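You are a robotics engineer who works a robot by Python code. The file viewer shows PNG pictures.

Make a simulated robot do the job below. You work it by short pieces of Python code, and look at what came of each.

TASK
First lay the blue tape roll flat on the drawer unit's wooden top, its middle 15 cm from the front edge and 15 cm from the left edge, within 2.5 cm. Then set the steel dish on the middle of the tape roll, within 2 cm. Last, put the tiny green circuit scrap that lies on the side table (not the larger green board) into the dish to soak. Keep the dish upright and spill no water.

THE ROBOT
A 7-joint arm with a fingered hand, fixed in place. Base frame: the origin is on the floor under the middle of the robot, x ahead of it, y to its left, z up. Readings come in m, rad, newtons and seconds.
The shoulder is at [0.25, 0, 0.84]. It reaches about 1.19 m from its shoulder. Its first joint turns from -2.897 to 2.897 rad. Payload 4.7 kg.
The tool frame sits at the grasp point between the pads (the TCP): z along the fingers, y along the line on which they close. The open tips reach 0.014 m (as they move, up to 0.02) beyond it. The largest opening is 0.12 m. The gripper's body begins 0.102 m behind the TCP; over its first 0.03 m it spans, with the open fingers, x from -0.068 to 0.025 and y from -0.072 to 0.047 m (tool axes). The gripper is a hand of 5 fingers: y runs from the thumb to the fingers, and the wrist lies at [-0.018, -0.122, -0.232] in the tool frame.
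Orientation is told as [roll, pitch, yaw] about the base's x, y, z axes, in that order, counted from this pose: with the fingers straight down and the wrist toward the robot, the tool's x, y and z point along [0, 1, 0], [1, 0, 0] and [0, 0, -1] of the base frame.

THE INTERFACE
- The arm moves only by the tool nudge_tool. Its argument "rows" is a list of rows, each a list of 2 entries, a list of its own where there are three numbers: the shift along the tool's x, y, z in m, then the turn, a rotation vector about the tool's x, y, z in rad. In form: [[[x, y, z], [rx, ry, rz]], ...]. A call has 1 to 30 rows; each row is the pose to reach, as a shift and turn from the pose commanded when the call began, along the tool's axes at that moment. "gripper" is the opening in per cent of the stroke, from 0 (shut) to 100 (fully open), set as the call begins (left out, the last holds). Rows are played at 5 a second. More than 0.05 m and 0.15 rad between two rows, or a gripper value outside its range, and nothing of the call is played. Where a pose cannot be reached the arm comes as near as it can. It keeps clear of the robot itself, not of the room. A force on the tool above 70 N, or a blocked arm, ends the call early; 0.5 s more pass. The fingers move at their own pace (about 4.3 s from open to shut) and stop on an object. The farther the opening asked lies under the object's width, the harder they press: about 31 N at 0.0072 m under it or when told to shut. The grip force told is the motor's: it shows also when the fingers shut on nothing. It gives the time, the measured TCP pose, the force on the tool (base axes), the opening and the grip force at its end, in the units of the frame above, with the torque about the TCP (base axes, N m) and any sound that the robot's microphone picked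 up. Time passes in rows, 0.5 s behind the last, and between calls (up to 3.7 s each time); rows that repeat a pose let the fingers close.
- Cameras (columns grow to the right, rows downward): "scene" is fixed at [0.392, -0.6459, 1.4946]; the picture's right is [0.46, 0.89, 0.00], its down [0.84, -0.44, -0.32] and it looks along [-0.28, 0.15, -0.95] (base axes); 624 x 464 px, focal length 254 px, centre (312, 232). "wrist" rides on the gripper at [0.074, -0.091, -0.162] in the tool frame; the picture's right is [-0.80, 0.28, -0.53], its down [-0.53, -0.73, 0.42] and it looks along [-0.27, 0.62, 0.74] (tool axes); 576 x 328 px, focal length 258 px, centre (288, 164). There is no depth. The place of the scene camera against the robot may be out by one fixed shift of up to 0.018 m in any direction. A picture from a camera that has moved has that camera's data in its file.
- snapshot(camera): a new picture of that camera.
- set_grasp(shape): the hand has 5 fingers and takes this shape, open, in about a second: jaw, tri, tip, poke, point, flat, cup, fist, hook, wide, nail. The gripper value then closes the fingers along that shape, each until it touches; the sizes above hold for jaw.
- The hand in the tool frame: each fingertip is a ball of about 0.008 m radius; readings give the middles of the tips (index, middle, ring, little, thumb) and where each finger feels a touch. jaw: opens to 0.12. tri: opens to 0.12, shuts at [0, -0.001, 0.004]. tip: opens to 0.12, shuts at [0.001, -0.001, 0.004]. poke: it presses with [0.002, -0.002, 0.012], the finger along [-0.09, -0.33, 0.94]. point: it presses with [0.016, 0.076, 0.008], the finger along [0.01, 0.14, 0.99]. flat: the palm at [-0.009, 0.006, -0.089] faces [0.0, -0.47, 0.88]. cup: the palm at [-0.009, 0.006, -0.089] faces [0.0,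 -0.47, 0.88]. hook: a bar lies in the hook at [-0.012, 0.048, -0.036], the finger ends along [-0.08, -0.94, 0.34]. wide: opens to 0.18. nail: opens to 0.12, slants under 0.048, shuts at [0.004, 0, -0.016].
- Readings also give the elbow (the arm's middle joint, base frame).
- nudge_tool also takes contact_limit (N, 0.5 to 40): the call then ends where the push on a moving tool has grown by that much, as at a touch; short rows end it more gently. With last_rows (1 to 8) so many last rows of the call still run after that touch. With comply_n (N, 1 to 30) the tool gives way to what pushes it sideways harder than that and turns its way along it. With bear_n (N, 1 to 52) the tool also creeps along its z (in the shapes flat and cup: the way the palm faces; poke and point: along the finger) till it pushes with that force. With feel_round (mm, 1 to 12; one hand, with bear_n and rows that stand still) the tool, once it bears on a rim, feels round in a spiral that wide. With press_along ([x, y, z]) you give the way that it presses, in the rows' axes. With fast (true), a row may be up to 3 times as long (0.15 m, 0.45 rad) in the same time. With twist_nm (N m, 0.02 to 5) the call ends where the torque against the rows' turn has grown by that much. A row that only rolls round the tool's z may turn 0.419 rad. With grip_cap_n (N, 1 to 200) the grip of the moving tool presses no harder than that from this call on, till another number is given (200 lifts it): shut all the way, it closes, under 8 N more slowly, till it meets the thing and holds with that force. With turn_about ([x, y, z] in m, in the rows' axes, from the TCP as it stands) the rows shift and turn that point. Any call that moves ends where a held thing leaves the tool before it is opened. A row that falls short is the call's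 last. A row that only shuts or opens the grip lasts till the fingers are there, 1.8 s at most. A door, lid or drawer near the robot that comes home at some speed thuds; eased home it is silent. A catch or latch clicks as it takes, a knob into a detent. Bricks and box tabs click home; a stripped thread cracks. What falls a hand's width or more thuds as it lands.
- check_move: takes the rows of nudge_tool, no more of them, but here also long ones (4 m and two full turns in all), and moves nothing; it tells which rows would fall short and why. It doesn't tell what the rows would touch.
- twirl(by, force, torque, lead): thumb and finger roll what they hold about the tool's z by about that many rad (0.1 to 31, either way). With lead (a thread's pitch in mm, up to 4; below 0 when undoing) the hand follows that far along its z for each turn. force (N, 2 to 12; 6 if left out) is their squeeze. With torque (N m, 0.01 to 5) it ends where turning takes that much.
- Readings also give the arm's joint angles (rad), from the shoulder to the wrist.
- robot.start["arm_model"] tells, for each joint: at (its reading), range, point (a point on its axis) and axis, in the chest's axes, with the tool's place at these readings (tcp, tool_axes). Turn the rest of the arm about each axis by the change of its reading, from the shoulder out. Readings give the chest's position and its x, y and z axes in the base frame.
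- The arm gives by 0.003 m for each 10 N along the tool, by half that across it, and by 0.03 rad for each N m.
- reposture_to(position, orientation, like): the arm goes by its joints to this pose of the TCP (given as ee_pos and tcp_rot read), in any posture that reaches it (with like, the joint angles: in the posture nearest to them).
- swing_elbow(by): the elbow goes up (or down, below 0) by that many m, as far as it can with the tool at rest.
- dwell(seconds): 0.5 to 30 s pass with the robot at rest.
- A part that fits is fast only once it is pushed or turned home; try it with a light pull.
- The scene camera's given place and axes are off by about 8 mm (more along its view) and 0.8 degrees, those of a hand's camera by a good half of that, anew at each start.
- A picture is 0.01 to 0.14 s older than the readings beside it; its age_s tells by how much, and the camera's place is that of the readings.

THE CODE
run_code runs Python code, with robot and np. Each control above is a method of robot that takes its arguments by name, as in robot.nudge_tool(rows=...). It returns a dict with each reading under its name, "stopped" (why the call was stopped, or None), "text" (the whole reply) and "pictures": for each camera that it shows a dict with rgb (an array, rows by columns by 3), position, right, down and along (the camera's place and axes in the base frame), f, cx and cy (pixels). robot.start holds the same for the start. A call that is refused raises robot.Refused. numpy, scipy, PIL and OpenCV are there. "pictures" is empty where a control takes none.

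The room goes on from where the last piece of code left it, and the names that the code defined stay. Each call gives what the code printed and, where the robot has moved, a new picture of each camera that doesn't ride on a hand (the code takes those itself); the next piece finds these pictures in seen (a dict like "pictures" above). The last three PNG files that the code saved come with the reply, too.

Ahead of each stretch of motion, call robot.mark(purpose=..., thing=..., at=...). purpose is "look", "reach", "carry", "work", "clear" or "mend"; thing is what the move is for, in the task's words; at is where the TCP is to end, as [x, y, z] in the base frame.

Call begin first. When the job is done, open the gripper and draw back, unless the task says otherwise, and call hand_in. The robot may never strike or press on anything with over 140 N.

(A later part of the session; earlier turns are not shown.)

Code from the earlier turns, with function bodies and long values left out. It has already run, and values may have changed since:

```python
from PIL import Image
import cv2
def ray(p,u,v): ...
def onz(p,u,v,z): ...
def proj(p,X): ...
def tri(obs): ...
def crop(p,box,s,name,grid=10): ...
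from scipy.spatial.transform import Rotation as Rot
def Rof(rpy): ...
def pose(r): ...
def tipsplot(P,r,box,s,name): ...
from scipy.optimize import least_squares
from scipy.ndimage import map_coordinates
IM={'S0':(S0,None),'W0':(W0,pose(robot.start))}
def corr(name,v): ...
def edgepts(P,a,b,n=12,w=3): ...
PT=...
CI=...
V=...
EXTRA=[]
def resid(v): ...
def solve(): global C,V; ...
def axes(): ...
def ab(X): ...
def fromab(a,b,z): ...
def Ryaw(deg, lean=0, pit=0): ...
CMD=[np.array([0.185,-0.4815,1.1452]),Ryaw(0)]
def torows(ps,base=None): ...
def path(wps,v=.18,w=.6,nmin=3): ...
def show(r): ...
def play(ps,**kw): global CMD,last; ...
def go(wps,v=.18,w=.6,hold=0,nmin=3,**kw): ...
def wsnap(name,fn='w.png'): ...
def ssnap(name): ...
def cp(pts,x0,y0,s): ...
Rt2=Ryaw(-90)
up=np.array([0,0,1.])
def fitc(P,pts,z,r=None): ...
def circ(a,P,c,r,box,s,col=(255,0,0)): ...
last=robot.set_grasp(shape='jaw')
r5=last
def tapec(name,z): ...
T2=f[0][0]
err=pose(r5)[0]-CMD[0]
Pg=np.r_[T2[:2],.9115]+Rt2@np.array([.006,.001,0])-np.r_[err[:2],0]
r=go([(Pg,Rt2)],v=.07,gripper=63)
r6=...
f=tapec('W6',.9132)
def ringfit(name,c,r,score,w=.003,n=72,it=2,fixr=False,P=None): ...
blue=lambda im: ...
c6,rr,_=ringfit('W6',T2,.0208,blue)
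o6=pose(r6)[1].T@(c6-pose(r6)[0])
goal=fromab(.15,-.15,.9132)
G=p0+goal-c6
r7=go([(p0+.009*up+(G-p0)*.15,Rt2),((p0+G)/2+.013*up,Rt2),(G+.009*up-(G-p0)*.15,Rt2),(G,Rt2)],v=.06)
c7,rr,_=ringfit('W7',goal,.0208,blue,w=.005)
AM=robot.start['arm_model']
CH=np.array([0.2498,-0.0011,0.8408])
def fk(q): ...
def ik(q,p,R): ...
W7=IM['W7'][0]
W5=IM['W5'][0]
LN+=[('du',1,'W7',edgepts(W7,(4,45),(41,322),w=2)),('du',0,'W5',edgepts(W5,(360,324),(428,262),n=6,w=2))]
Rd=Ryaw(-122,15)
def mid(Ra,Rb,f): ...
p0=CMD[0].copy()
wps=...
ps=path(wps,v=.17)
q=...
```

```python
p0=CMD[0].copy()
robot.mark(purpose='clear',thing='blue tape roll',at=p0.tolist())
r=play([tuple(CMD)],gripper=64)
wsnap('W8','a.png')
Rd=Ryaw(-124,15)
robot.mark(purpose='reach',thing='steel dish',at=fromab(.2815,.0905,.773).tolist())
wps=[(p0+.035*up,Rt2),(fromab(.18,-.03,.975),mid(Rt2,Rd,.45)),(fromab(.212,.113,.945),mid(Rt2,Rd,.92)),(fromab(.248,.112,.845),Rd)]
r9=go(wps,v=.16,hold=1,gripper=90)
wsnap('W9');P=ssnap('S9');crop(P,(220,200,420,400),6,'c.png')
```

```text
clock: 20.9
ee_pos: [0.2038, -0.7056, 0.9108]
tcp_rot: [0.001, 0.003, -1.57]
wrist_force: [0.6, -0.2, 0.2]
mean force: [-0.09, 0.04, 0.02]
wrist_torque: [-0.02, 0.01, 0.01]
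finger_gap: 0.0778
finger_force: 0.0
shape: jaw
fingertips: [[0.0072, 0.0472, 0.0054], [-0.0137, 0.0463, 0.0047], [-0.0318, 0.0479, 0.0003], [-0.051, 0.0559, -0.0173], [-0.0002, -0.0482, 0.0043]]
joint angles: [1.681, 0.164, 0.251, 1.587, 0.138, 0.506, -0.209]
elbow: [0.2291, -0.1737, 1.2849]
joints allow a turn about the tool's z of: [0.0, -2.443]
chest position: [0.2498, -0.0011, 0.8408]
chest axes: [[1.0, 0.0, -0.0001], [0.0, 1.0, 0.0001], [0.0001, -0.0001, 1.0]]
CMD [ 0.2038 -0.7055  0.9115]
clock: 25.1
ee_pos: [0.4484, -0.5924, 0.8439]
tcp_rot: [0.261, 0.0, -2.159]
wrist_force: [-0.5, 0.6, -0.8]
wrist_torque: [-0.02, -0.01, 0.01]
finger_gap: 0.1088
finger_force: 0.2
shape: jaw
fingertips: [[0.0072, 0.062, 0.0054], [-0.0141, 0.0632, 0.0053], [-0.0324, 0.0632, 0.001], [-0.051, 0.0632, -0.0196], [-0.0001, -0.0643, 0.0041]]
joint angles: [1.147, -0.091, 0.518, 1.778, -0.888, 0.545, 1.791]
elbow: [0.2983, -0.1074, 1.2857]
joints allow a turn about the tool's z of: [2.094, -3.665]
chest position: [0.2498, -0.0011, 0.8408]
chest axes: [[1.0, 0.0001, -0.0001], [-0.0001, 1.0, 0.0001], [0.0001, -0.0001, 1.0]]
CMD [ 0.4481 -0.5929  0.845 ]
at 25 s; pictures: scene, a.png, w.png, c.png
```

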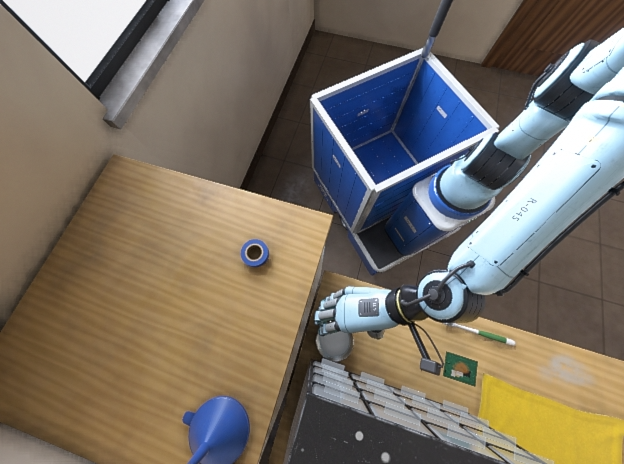

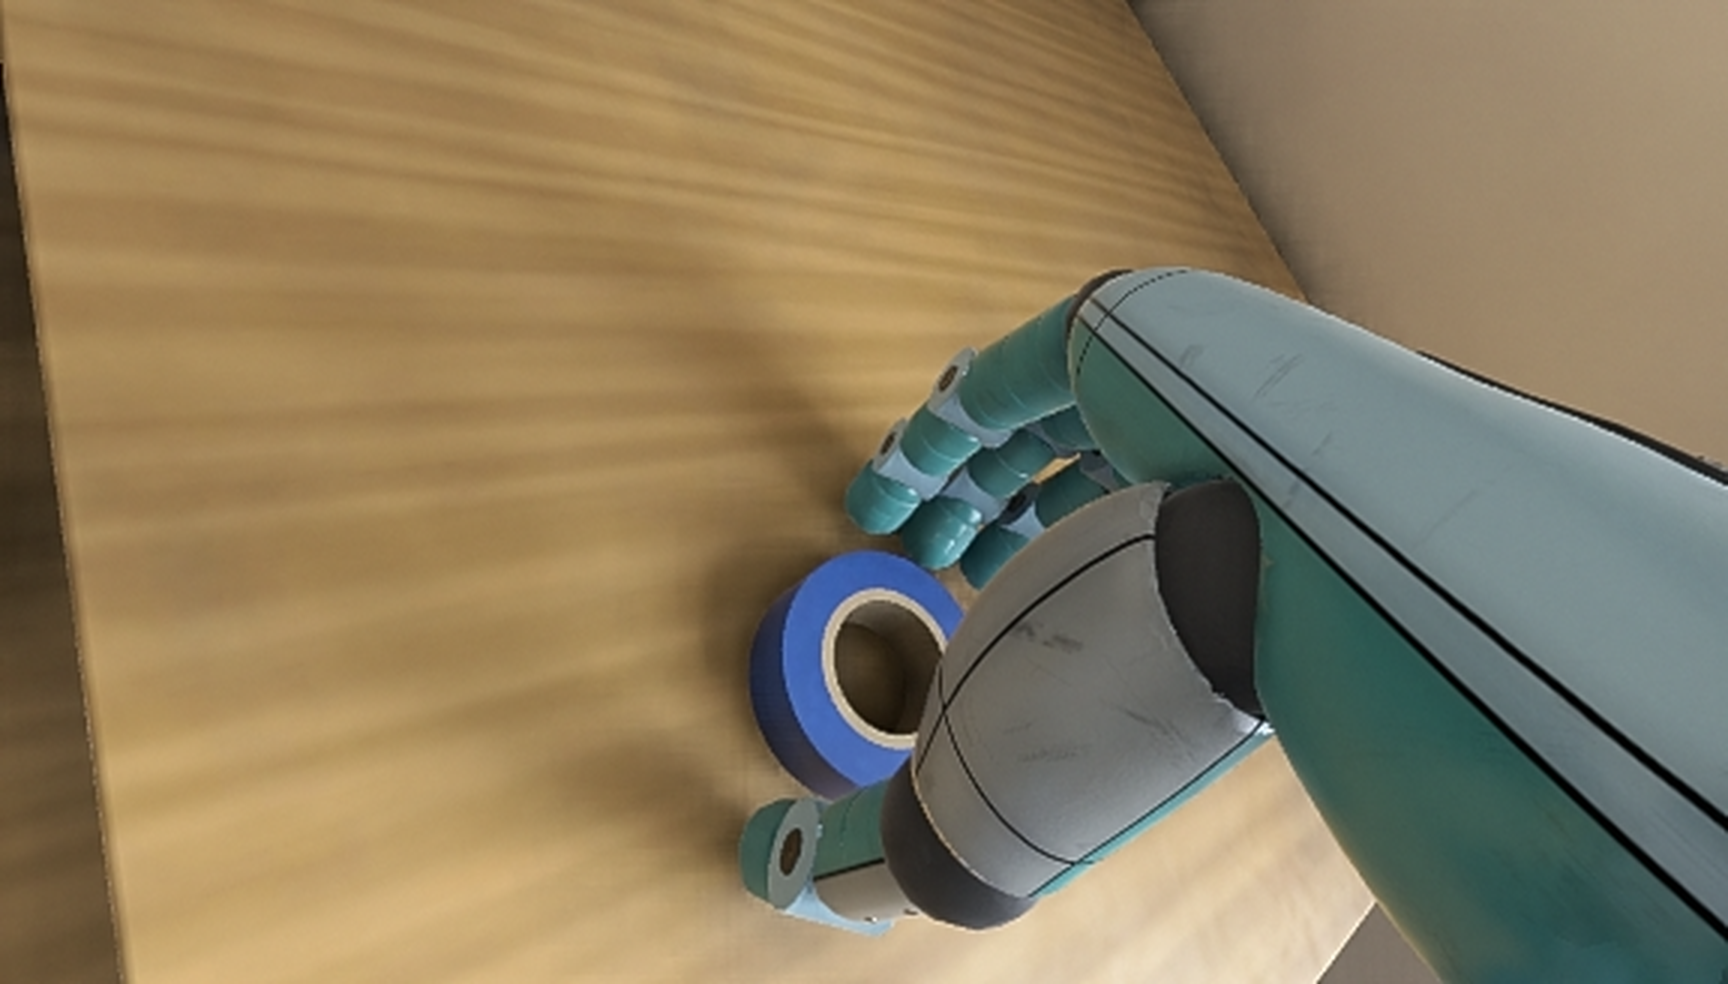

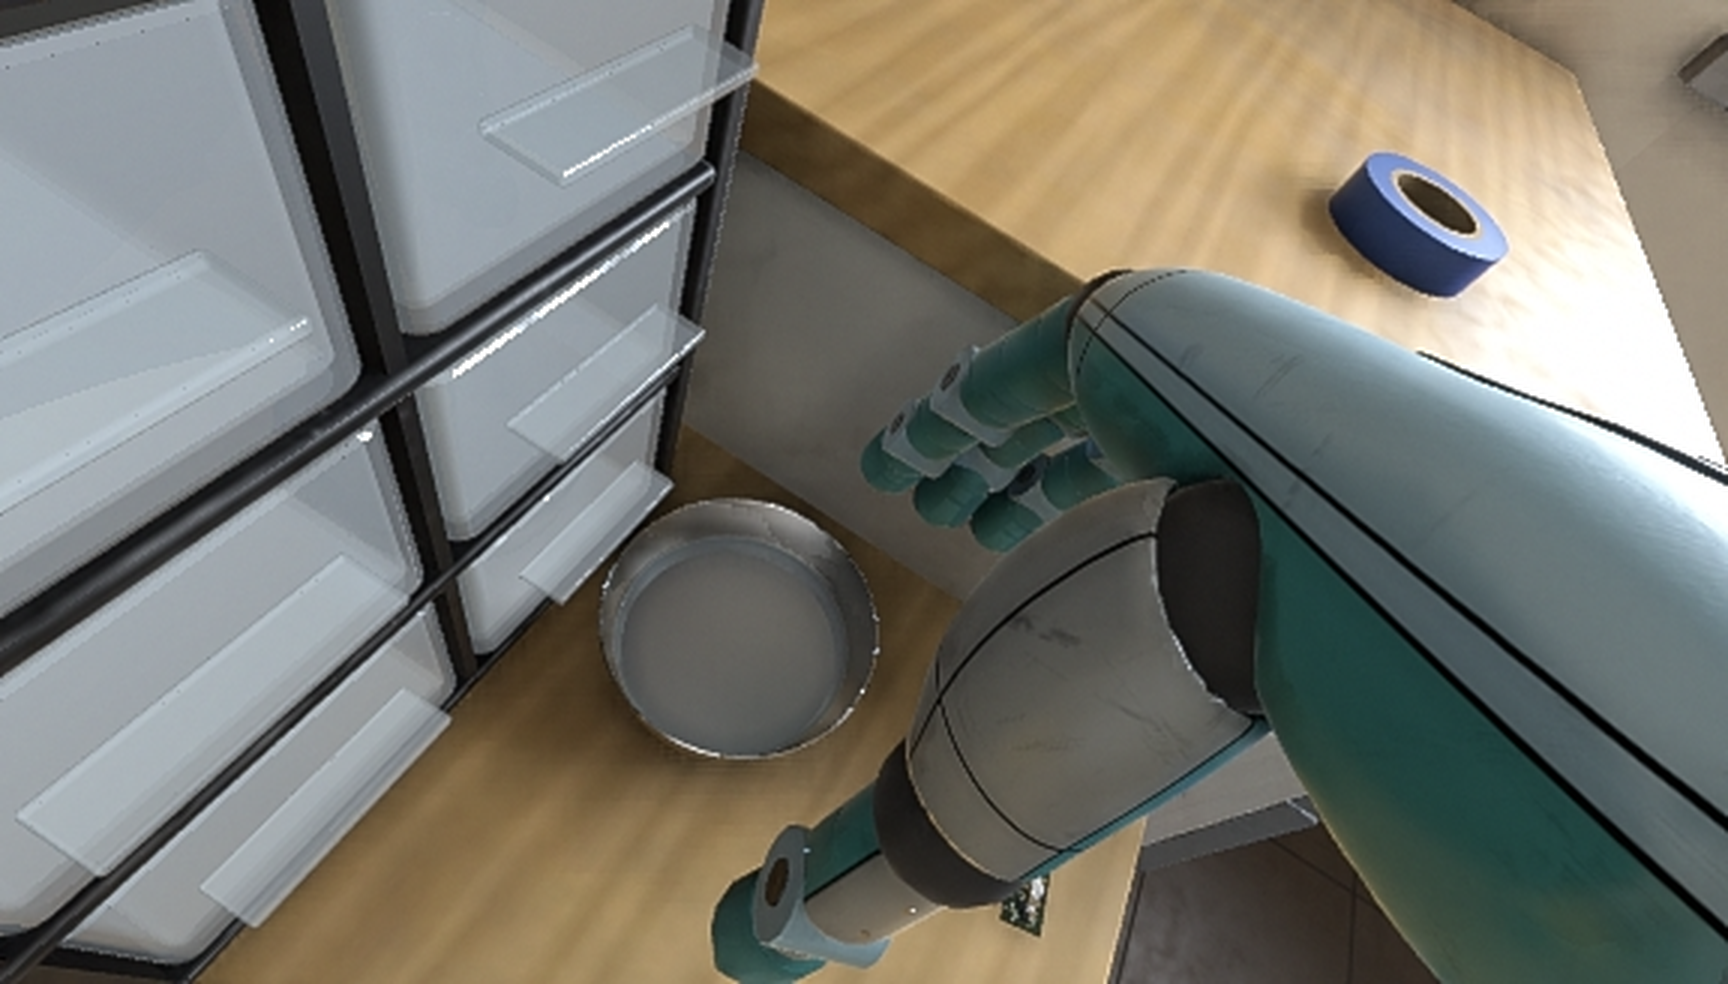

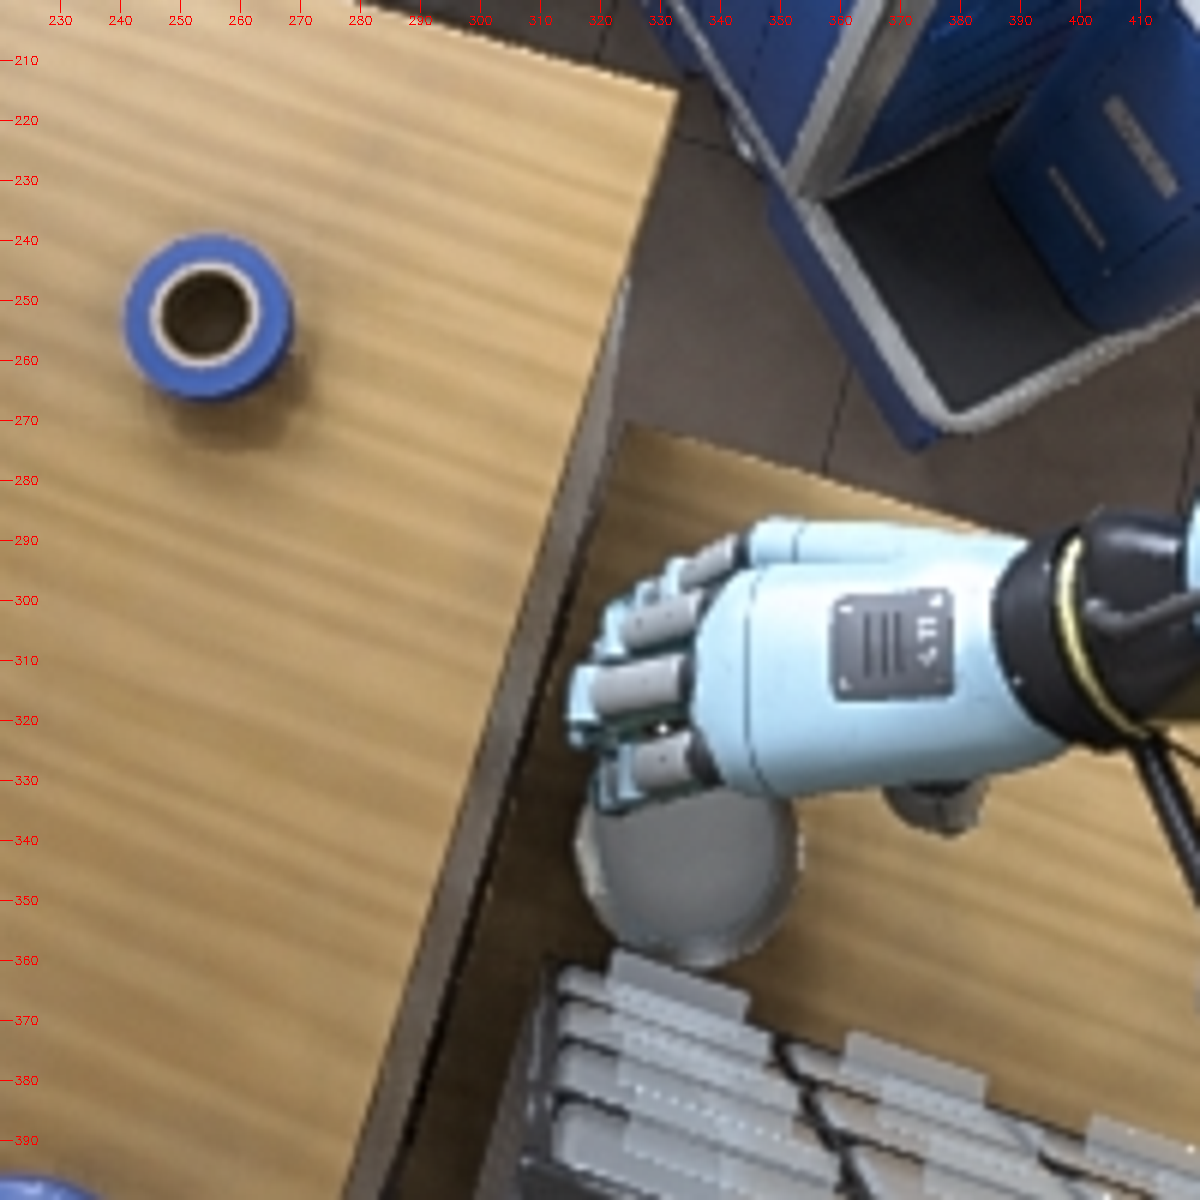

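```python
C9=corr('W9',V);box=(180,145,310,270)
a=crop(C9,box,9,'a.png');circ(a,C9,V['dish'][:3],V['dish'][3],box,9);Image.fromarray(a).save('a.png')
crop(C9,(320,265,400,328),14,'b.png')
crop(C9,(430,10,560,110),9,'c.png')
```

```text
at 25 s; pictures: a.png, b.png, c.png
```

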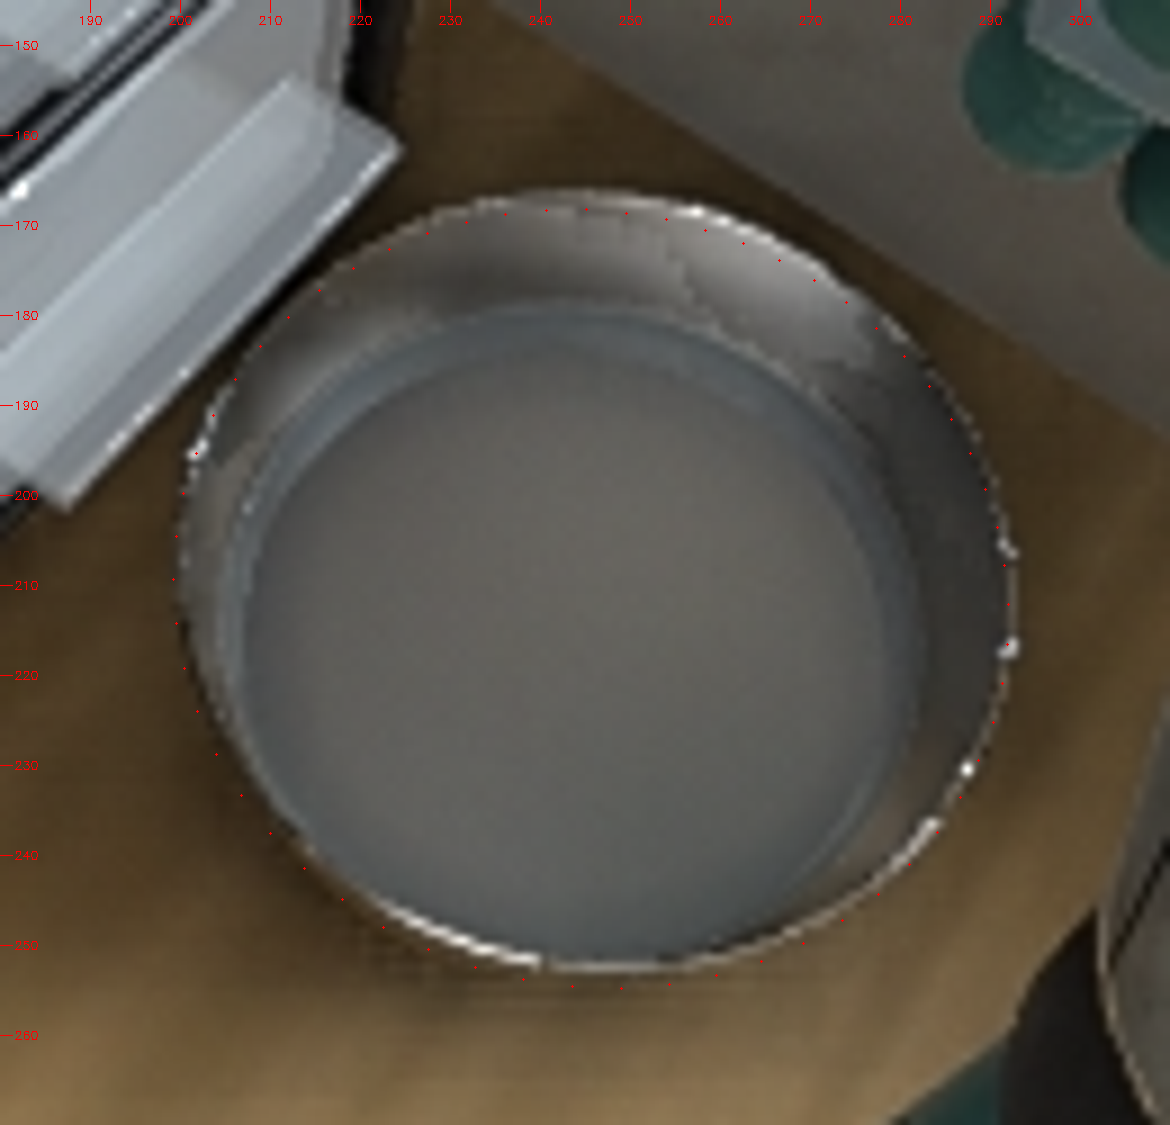

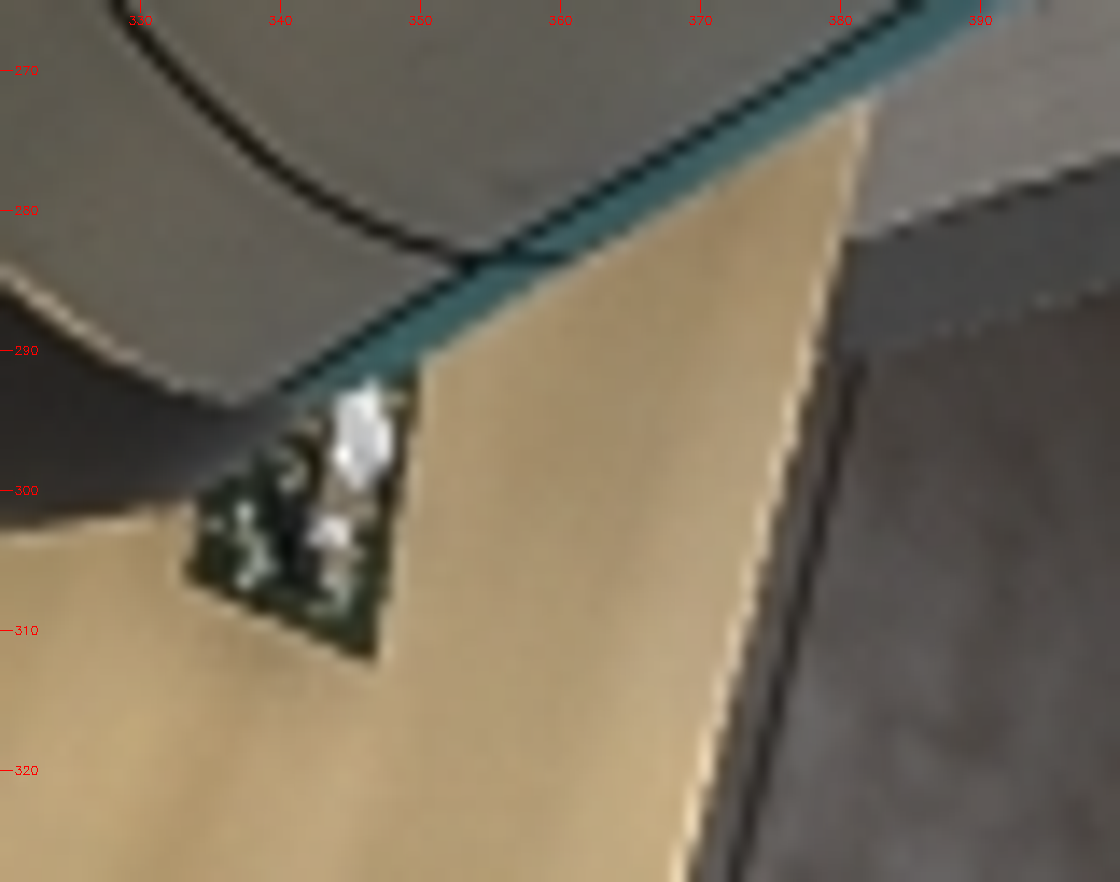

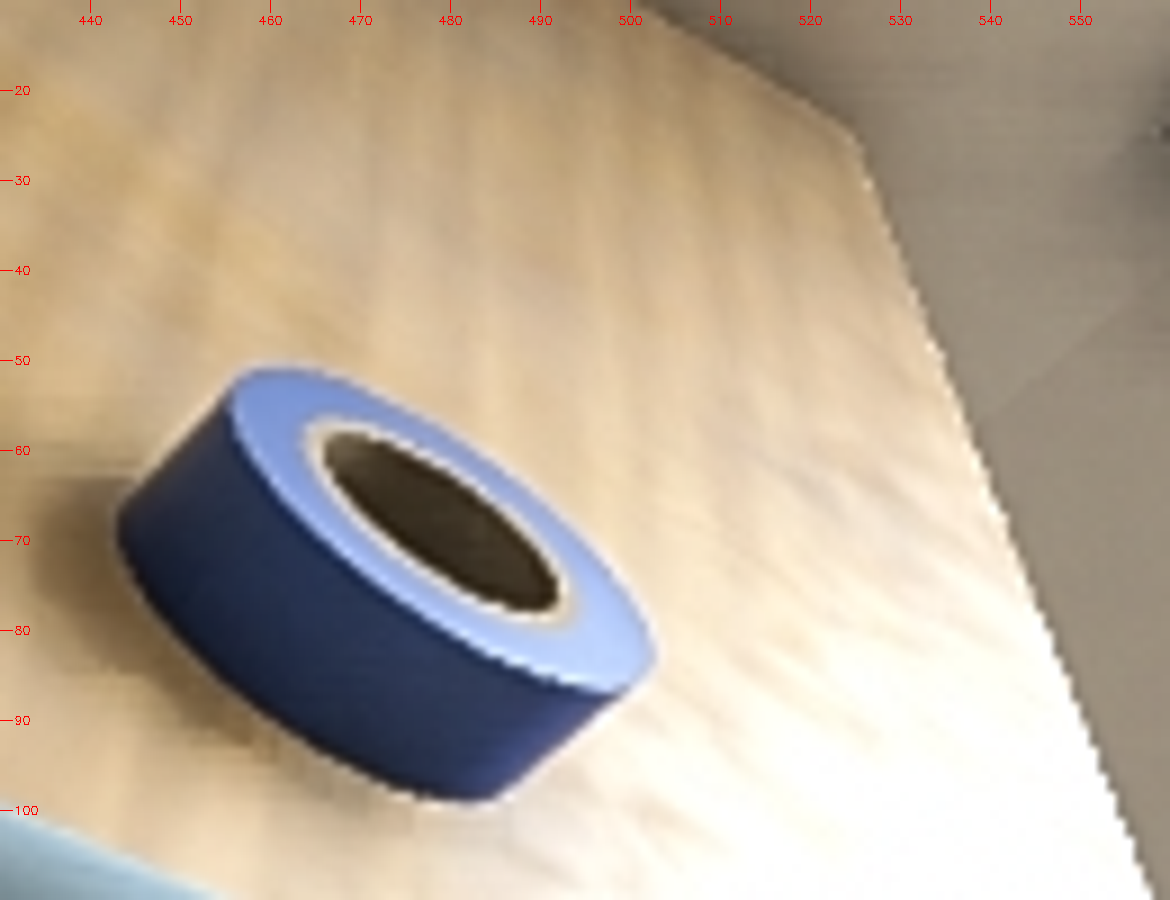

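```python
W9=IM['W9'][0]
CI['dish'].append(('W9',cp([(590,188),(698,206),(822,267),(962,405),(1014,548),(1015,650),(971,770),(900,870),(750,949),(620,971),(460,943),(308,852),(181,560),(194,451),(350,252),(470,202)],180,145,9)))
V['dishb']=np.r_[V['dish'][:2],.752,.04]
CI['dishb']=[('W9',cp([(550,353),(700,387),(825,490),(883,640),(862,780),(242,630),(285,490),(400,388)],180,145,9))]
V['dishw']=np.r_[V['dish'][:2],.76,.042]
CI['dishw']=[('W9',cp([(550,309),(720,345),(850,450),(921,630),(890,780),(218,630),(255,480),(400,345)],180,145,9))]
EXTRA.append(lambda v:np.r_[(v['dishb']-v['dish'])[:2]/.0002,(v['dishw']-v['dish'])[:2]/.0002])
V['tape2']=np.r_[c7,.0317];V['core2']=np.array([.0208]);V['tapeb2']=V['tape2']-[0,0,.019,0]
CI['tape2']=[('W9',cp([(285,367),(231,400),(300,525),(450,640),(600,692),(657,650),(570,513),(420,408)],430,10,9))]
CI['tapeb2']=[('W9',cp([(117,535),(180,640),(320,752),(460,802)],430,10,9))]
CI['core2']=[('W8',ringfit('W8',c7,.0208,blue)[2][::6]),('S9',ringfit('S9',c7,.0208,blue,w=.005)[2][::9])]
EXTRA.append(lambda v:np.r_[(v['tapeb2']-v['tape2'])[[0,1,3]]/.0002,(v['tapeb2'][2]-v['du'][2])/.0003,(v['tape2']-v['tape'])[2:]/.0002,(v['core2']-v['core'])/.0002])
LN+=[('du',1,'W9',edgepts(W9,(256,29),(355,89),n=6,w=3)),('du',0,'W9',edgepts(W9,(527,31),(571,143),n=6,w=2)),('st',1,'W9',edgepts(W9,(235,146),(316,198),n=6,w=2)),('st',0,'W9',edgepts(W9,(379.5,286),(370,324),n=4,w=2))]
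PT['sc1']=('zb',{'W9':(347,312.3),'S0':(356,289.4),'W0':(232.8,199)});PT['sc2']=('zb',{'W9':(333,306.3),'S0':(356,295),'W0':(237.5,197.2)})
PT['h1']=(None,{'W9':(224.8,161.3),'S0':(322.5,358.2)});PT['h2']=(None,{'W9':(187.5,201.5),'S0':(344.8,365.5)})
solve()
print(ab(V['dish'][:3]),ab(V['tape2'][:3]),ab(V['Ph1']),ab(V['Ph2']))
```

```text
sp [-0.0171 -0.     -0.0202] [0.0021 0.0023 0.0013]
sr [-0.0143 -0.0049 -0.0043] [0.0037 0.0035 0.0026]
wp [-0.0001 -0.001  -0.0006] [0.0007 0.0009 0.001 ]
wr [ 0.0011 -0.0063 -0.0002] [0.002  0.0017 0.0023]
du [ 0.1941 -0.5003  0.8969 -0.7808] [0.001  0.0008 0.0011 0.0025]
st [ 0.282  -0.5662  0.7495 -0.7835] [0.0011 0.001  0.0014 0.0032]
dish [ 0.4564 -0.6321  0.7821  0.047 ] [0.0008 0.0008 0.0014 0.0002]
tape [ 0.2174 -0.8389  0.9156  0.0313] [0.0007 0.0008 0.0011 0.0002]
core [0.0204] [0.0002]
Pb1 [ 0.6155 -0.3878  0.751 ] [0.0019 0.0015 0.0017]
Pb2 [ 0.6721 -0.3319  0.7511] [0.0022 0.0017 0.0017]
Pb3 [ 0.7142 -0.3734  0.7512] [0.0022 0.0017 0.0017]
Pb4 [ 0.6574 -0.4298  0.7511] [0.002  0.0015 0.0017]
Pg1 [ 0.6163 -0.2867  0.7563] [0.0027 0.002  0.0035]
Pg2 [ 0.6654 -0.2382  0.7571] [0.003  0.0023 0.0036]
Pscrap [ 0.3731 -0.5275  0.7511] [0.0013 0.0012 0.0017]
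tapeb [ 0.2173 -0.8388  0.8969  0.0313] [0.0007 0.0008 0.0011 0.0003]
dishb [ 0.4565 -0.6322  0.7551  0.039 ] [0.0008 0.0009 0.002  0.0005]
dishw [ 0.4565 -0.6322  0.762   0.0416] [0.0008 0.0009 0.0019 0.0005]
tape2 [ 0.195  -0.7055  0.9157  0.0313] [0.0008 0.0008 0.0011 0.0003]
core2 [0.0204] [0.0002]
tapeb2 [ 0.195  -0.7055  0.897   0.0313] [0.0008 0.0008 0.0011 0.0003]
Psc1 [ 0.3726 -0.5145  0.7519] [0.0011 0.0009 0.0015]
Psc2 [ 0.3852 -0.5233  0.7511] [0.0011 0.0009 0.0015]
Ph1 [ 0.4748 -0.6777  0.7962] [0.0009 0.0014 0.0023]
Ph2 [ 0.5138 -0.6379  0.7959] [0.0009 0.0013 0.0027]
rms 0.4430600261033111 3.172501059451187
[0.2792 0.091  0.7821] [ 0.1451 -0.1452  0.9157] [0.3243 0.0716 0.7962] [0.324  0.1272 0.7959]
at 25 s; pictures: none, as the robot has not moved
```

```python
box=(400,340,460,390);a=crop(C['S9'],box,18,'a.png')
p,R=pose(r9);cam=p+R@np.array([.0743,-.0918,-.162]);print(ab(cam),ab(p))
for aa in(.23,.24,.25,.26,.27,.28,.29):
    U=[proj(C['S9'],fromab(aa,b,cam[2]+.005)) for b in(.17,.27)]
    U=[(int((u[0]-box[0])*18),int((u[1]-box[1])*18)) for u in U]
    cv2.line(a,U[0],U[1],(255,0,0),1);cv2.putText(a,str(aa),U[1],0,.5,(255,255,255),1)
Image.fromarray(a).save('a.png')
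print('handle 3, col 2',[ab(onz(C['W9'],310/3,325/3,z)) for z in(.935,.944,.955)])
```

```text
[0.2573 0.2094 1.0196] [0.2455 0.1136 0.8439]
handle 3, col 2 [array([0.3303, 0.1658, 0.935 ]), array([0.3225, 0.1703, 0.944 ]), array([0.313 , 0.1758, 0.955 ])]
at 25 s; pictures: a.png
```

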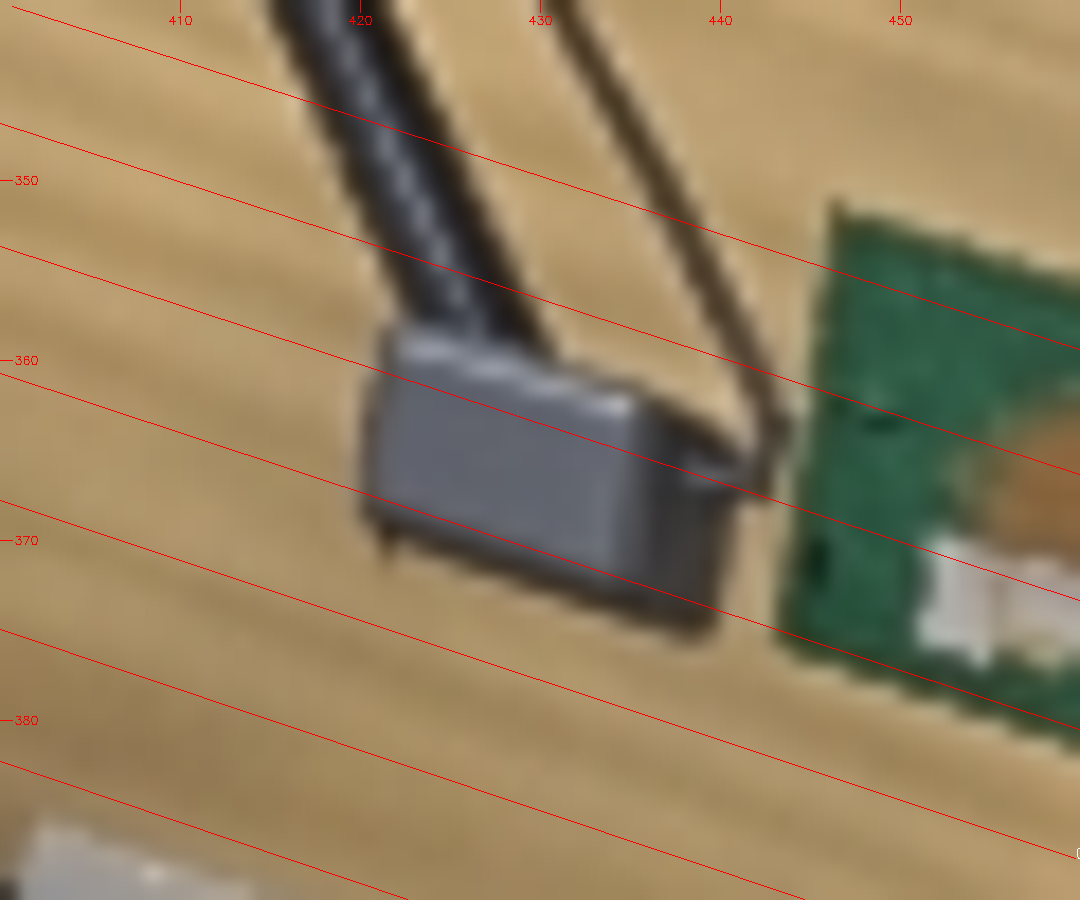

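```python
D=V['dish'][:3].copy();Rflat=Ryaw(-124)
Pd=np.r_[D[:2],.772]+Rflat@np.array([.006,0,0]);print(ab(Pd))
robot.mark(purpose='reach',thing='steel dish',at=Pd.tolist())
r10=go([(Pd+.04*up,Rd),(Pd,Rd)],v=.06,hold=1)
wsnap('W10');P=ssnap('S10');crop(P,(280,280,440,400),8,'c.png')
C10=corr('W10',V);box=(210,120,370,328)
a=crop(C10,box,6,'a.png');circ(a,C10,D,.047,box,6);Image.fromarray(a).save('a.png')
```

```text
[0.2851 0.0921 0.772 ]
clock: 27.6
ee_pos: [0.4607, -0.6365, 0.7717]
tcp_rot: [0.261, 0.0, -2.159]
wrist_force: [0.7, 0.7, -1.2]
wrist_torque: [0.01, -0.03, 0.03]
finger_gap: 0.1088
finger_force: 0.0
shape: jaw
fingertips: [[0.0072, 0.062, 0.0054], [-0.0141, 0.0632, 0.0053], [-0.0324, 0.0632, 0.001], [-0.051, 0.0632, -0.0196], [-0.0001, -0.0643, 0.0041]]
joint angles: [1.157, 0.049, 0.585, 1.686, -1.054, 0.475, 1.97]
elbow: [0.3277, -0.1747, 1.2544]
joints allow a turn about the tool's z of: [2.094, -3.665]
chest position: [0.2498, -0.0011, 0.8408]
chest axes: [[1.0, 0.0, -0.0001], [0.0, 1.0, 0.0001], [0.0001, -0.0001, 1.0]]
CMD [ 0.4614 -0.6355  0.772 ]
at 28 s; pictures: scene, w.png, c.png, a.png
```

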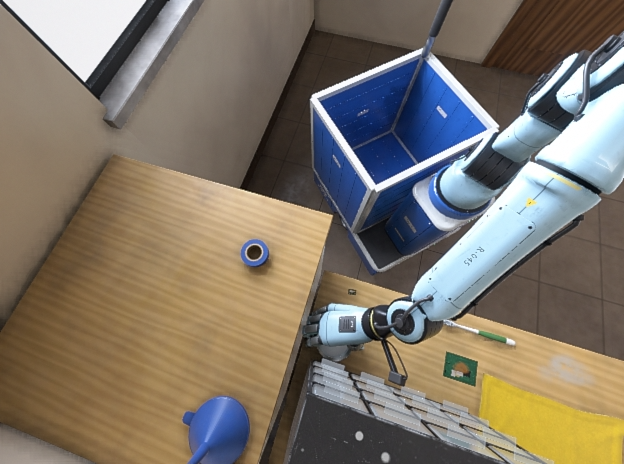

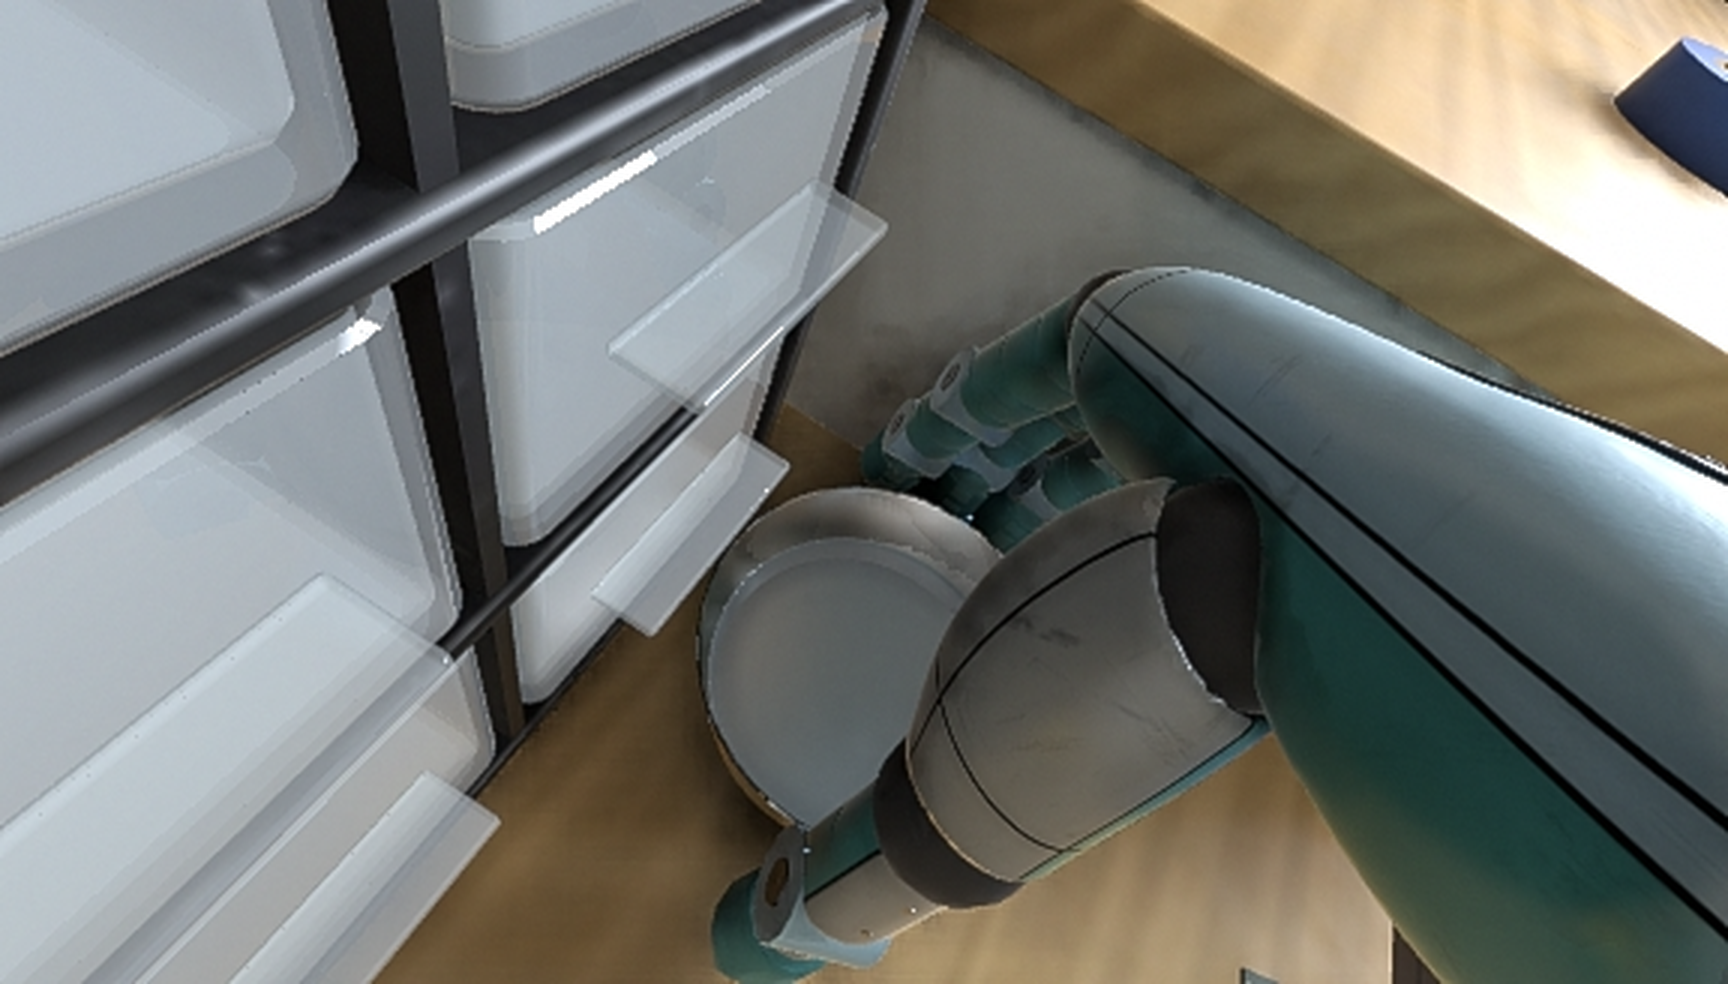

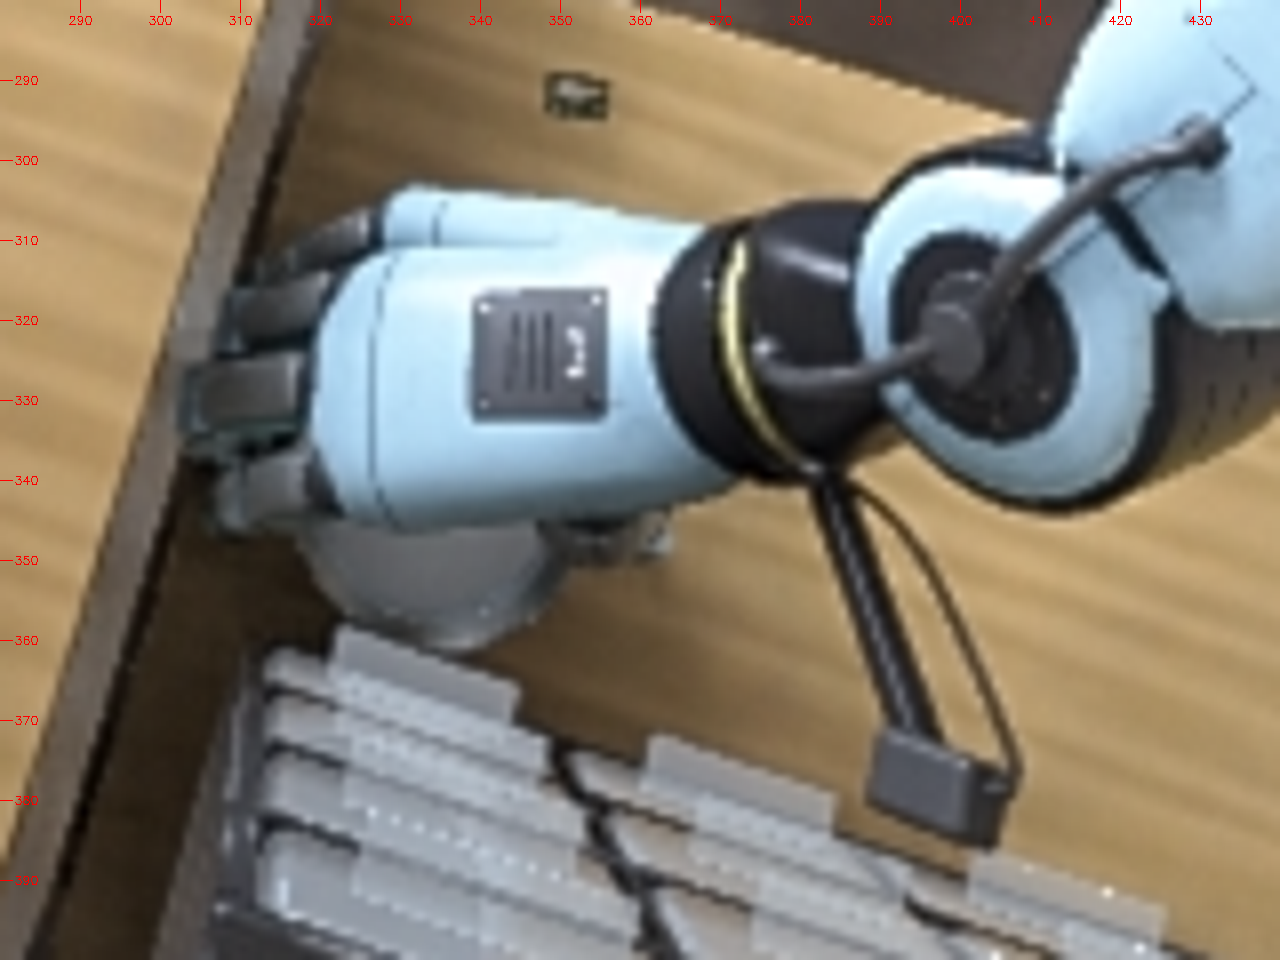

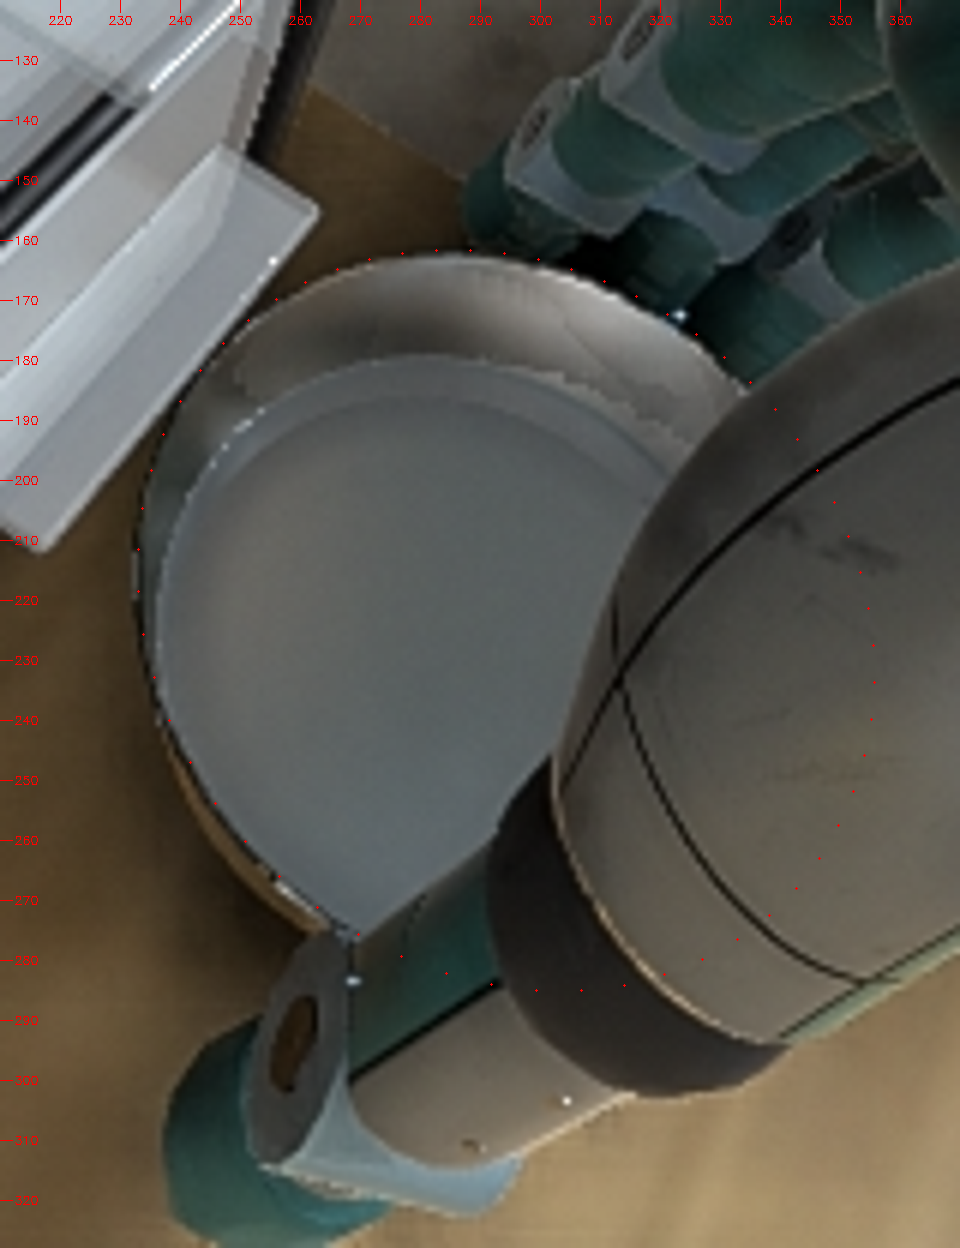

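```python
r11=play([tuple(CMD)],gripper=0,grip_cap_n=5)
wsnap('W11')
C11=corr('W11',V)
a=crop(C11,box,6,'a.png');circ(a,C11,D,.047,box,6);Image.fromarray(a).save('a.png')
p,R=pose(r11)
for t in r11['fingertips']:print('tip',Rflat.T@(p+R@np.array(t)-D))
print(r11.get('touch'))
for t in r11.get('touch',[]):
    if t is not None and t!='-':print('touch',Rflat.T@(p+R@np.array(t)-D))
```

```text
clock: 29.5
ee_pos: [0.4607, -0.6366, 0.7717]
tcp_rot: [0.261, -0.002, -2.159]
wrist_force: [0.9, -0.8, -0.1]
mean force: [0.04, 0.06, -0.09]
wrist_torque: [-0.06, 0.0, -0.01]
finger_gap: 0.0816
finger_force: 4.9
shape: jaw
fingertips: [[0.0074, 0.0496, 0.0052], [-0.0122, 0.0495, 0.005], [-0.0319, 0.0435, 0.0001], [-0.0513, 0.0461, -0.0153], [-0.0001, -0.0515, 0.0042]]
touch: [[0.0058, 0.0438, -0.0025], [-0.0114, 0.0433, 0.003], -, -, [-0.0011, -0.0453, -0.0075]]
joint angles: [1.157, 0.049, 0.586, 1.686, -1.056, 0.475, 1.972]
elbow: [0.327, -0.1731, 1.2551]
joints allow a turn about the tool's z of: [2.094, -3.665]
chest position: [0.2498, -0.0011, 0.8408]
chest axes: [[1.0, 0.0, -0.0001], [0.0, 1.0, 0.0001], [0.0001, -0.0001, 1.0]]
CMD [ 0.4614 -0.6355  0.772 ]
tip [0.0148 0.0509 0.0135]
tip [-0.0042  0.0509  0.0183]
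tip [-0.0245  0.045   0.0187]
tip [-0.0473  0.0477  0.0088]
tip [ 0.0067 -0.0502  0.0146]
[[0.0058, 0.0438, -0.0025], [-0.0114, 0.0433, 0.003], None, None, [-0.0011, -0.0453, -0.0075]]
touch [0.0112 0.0451 0.0064]
touch [-0.004   0.0447  0.0162]
touch [ 0.0028 -0.044   0.0036]
at 30 s; pictures: scene, w.png, a.png
```

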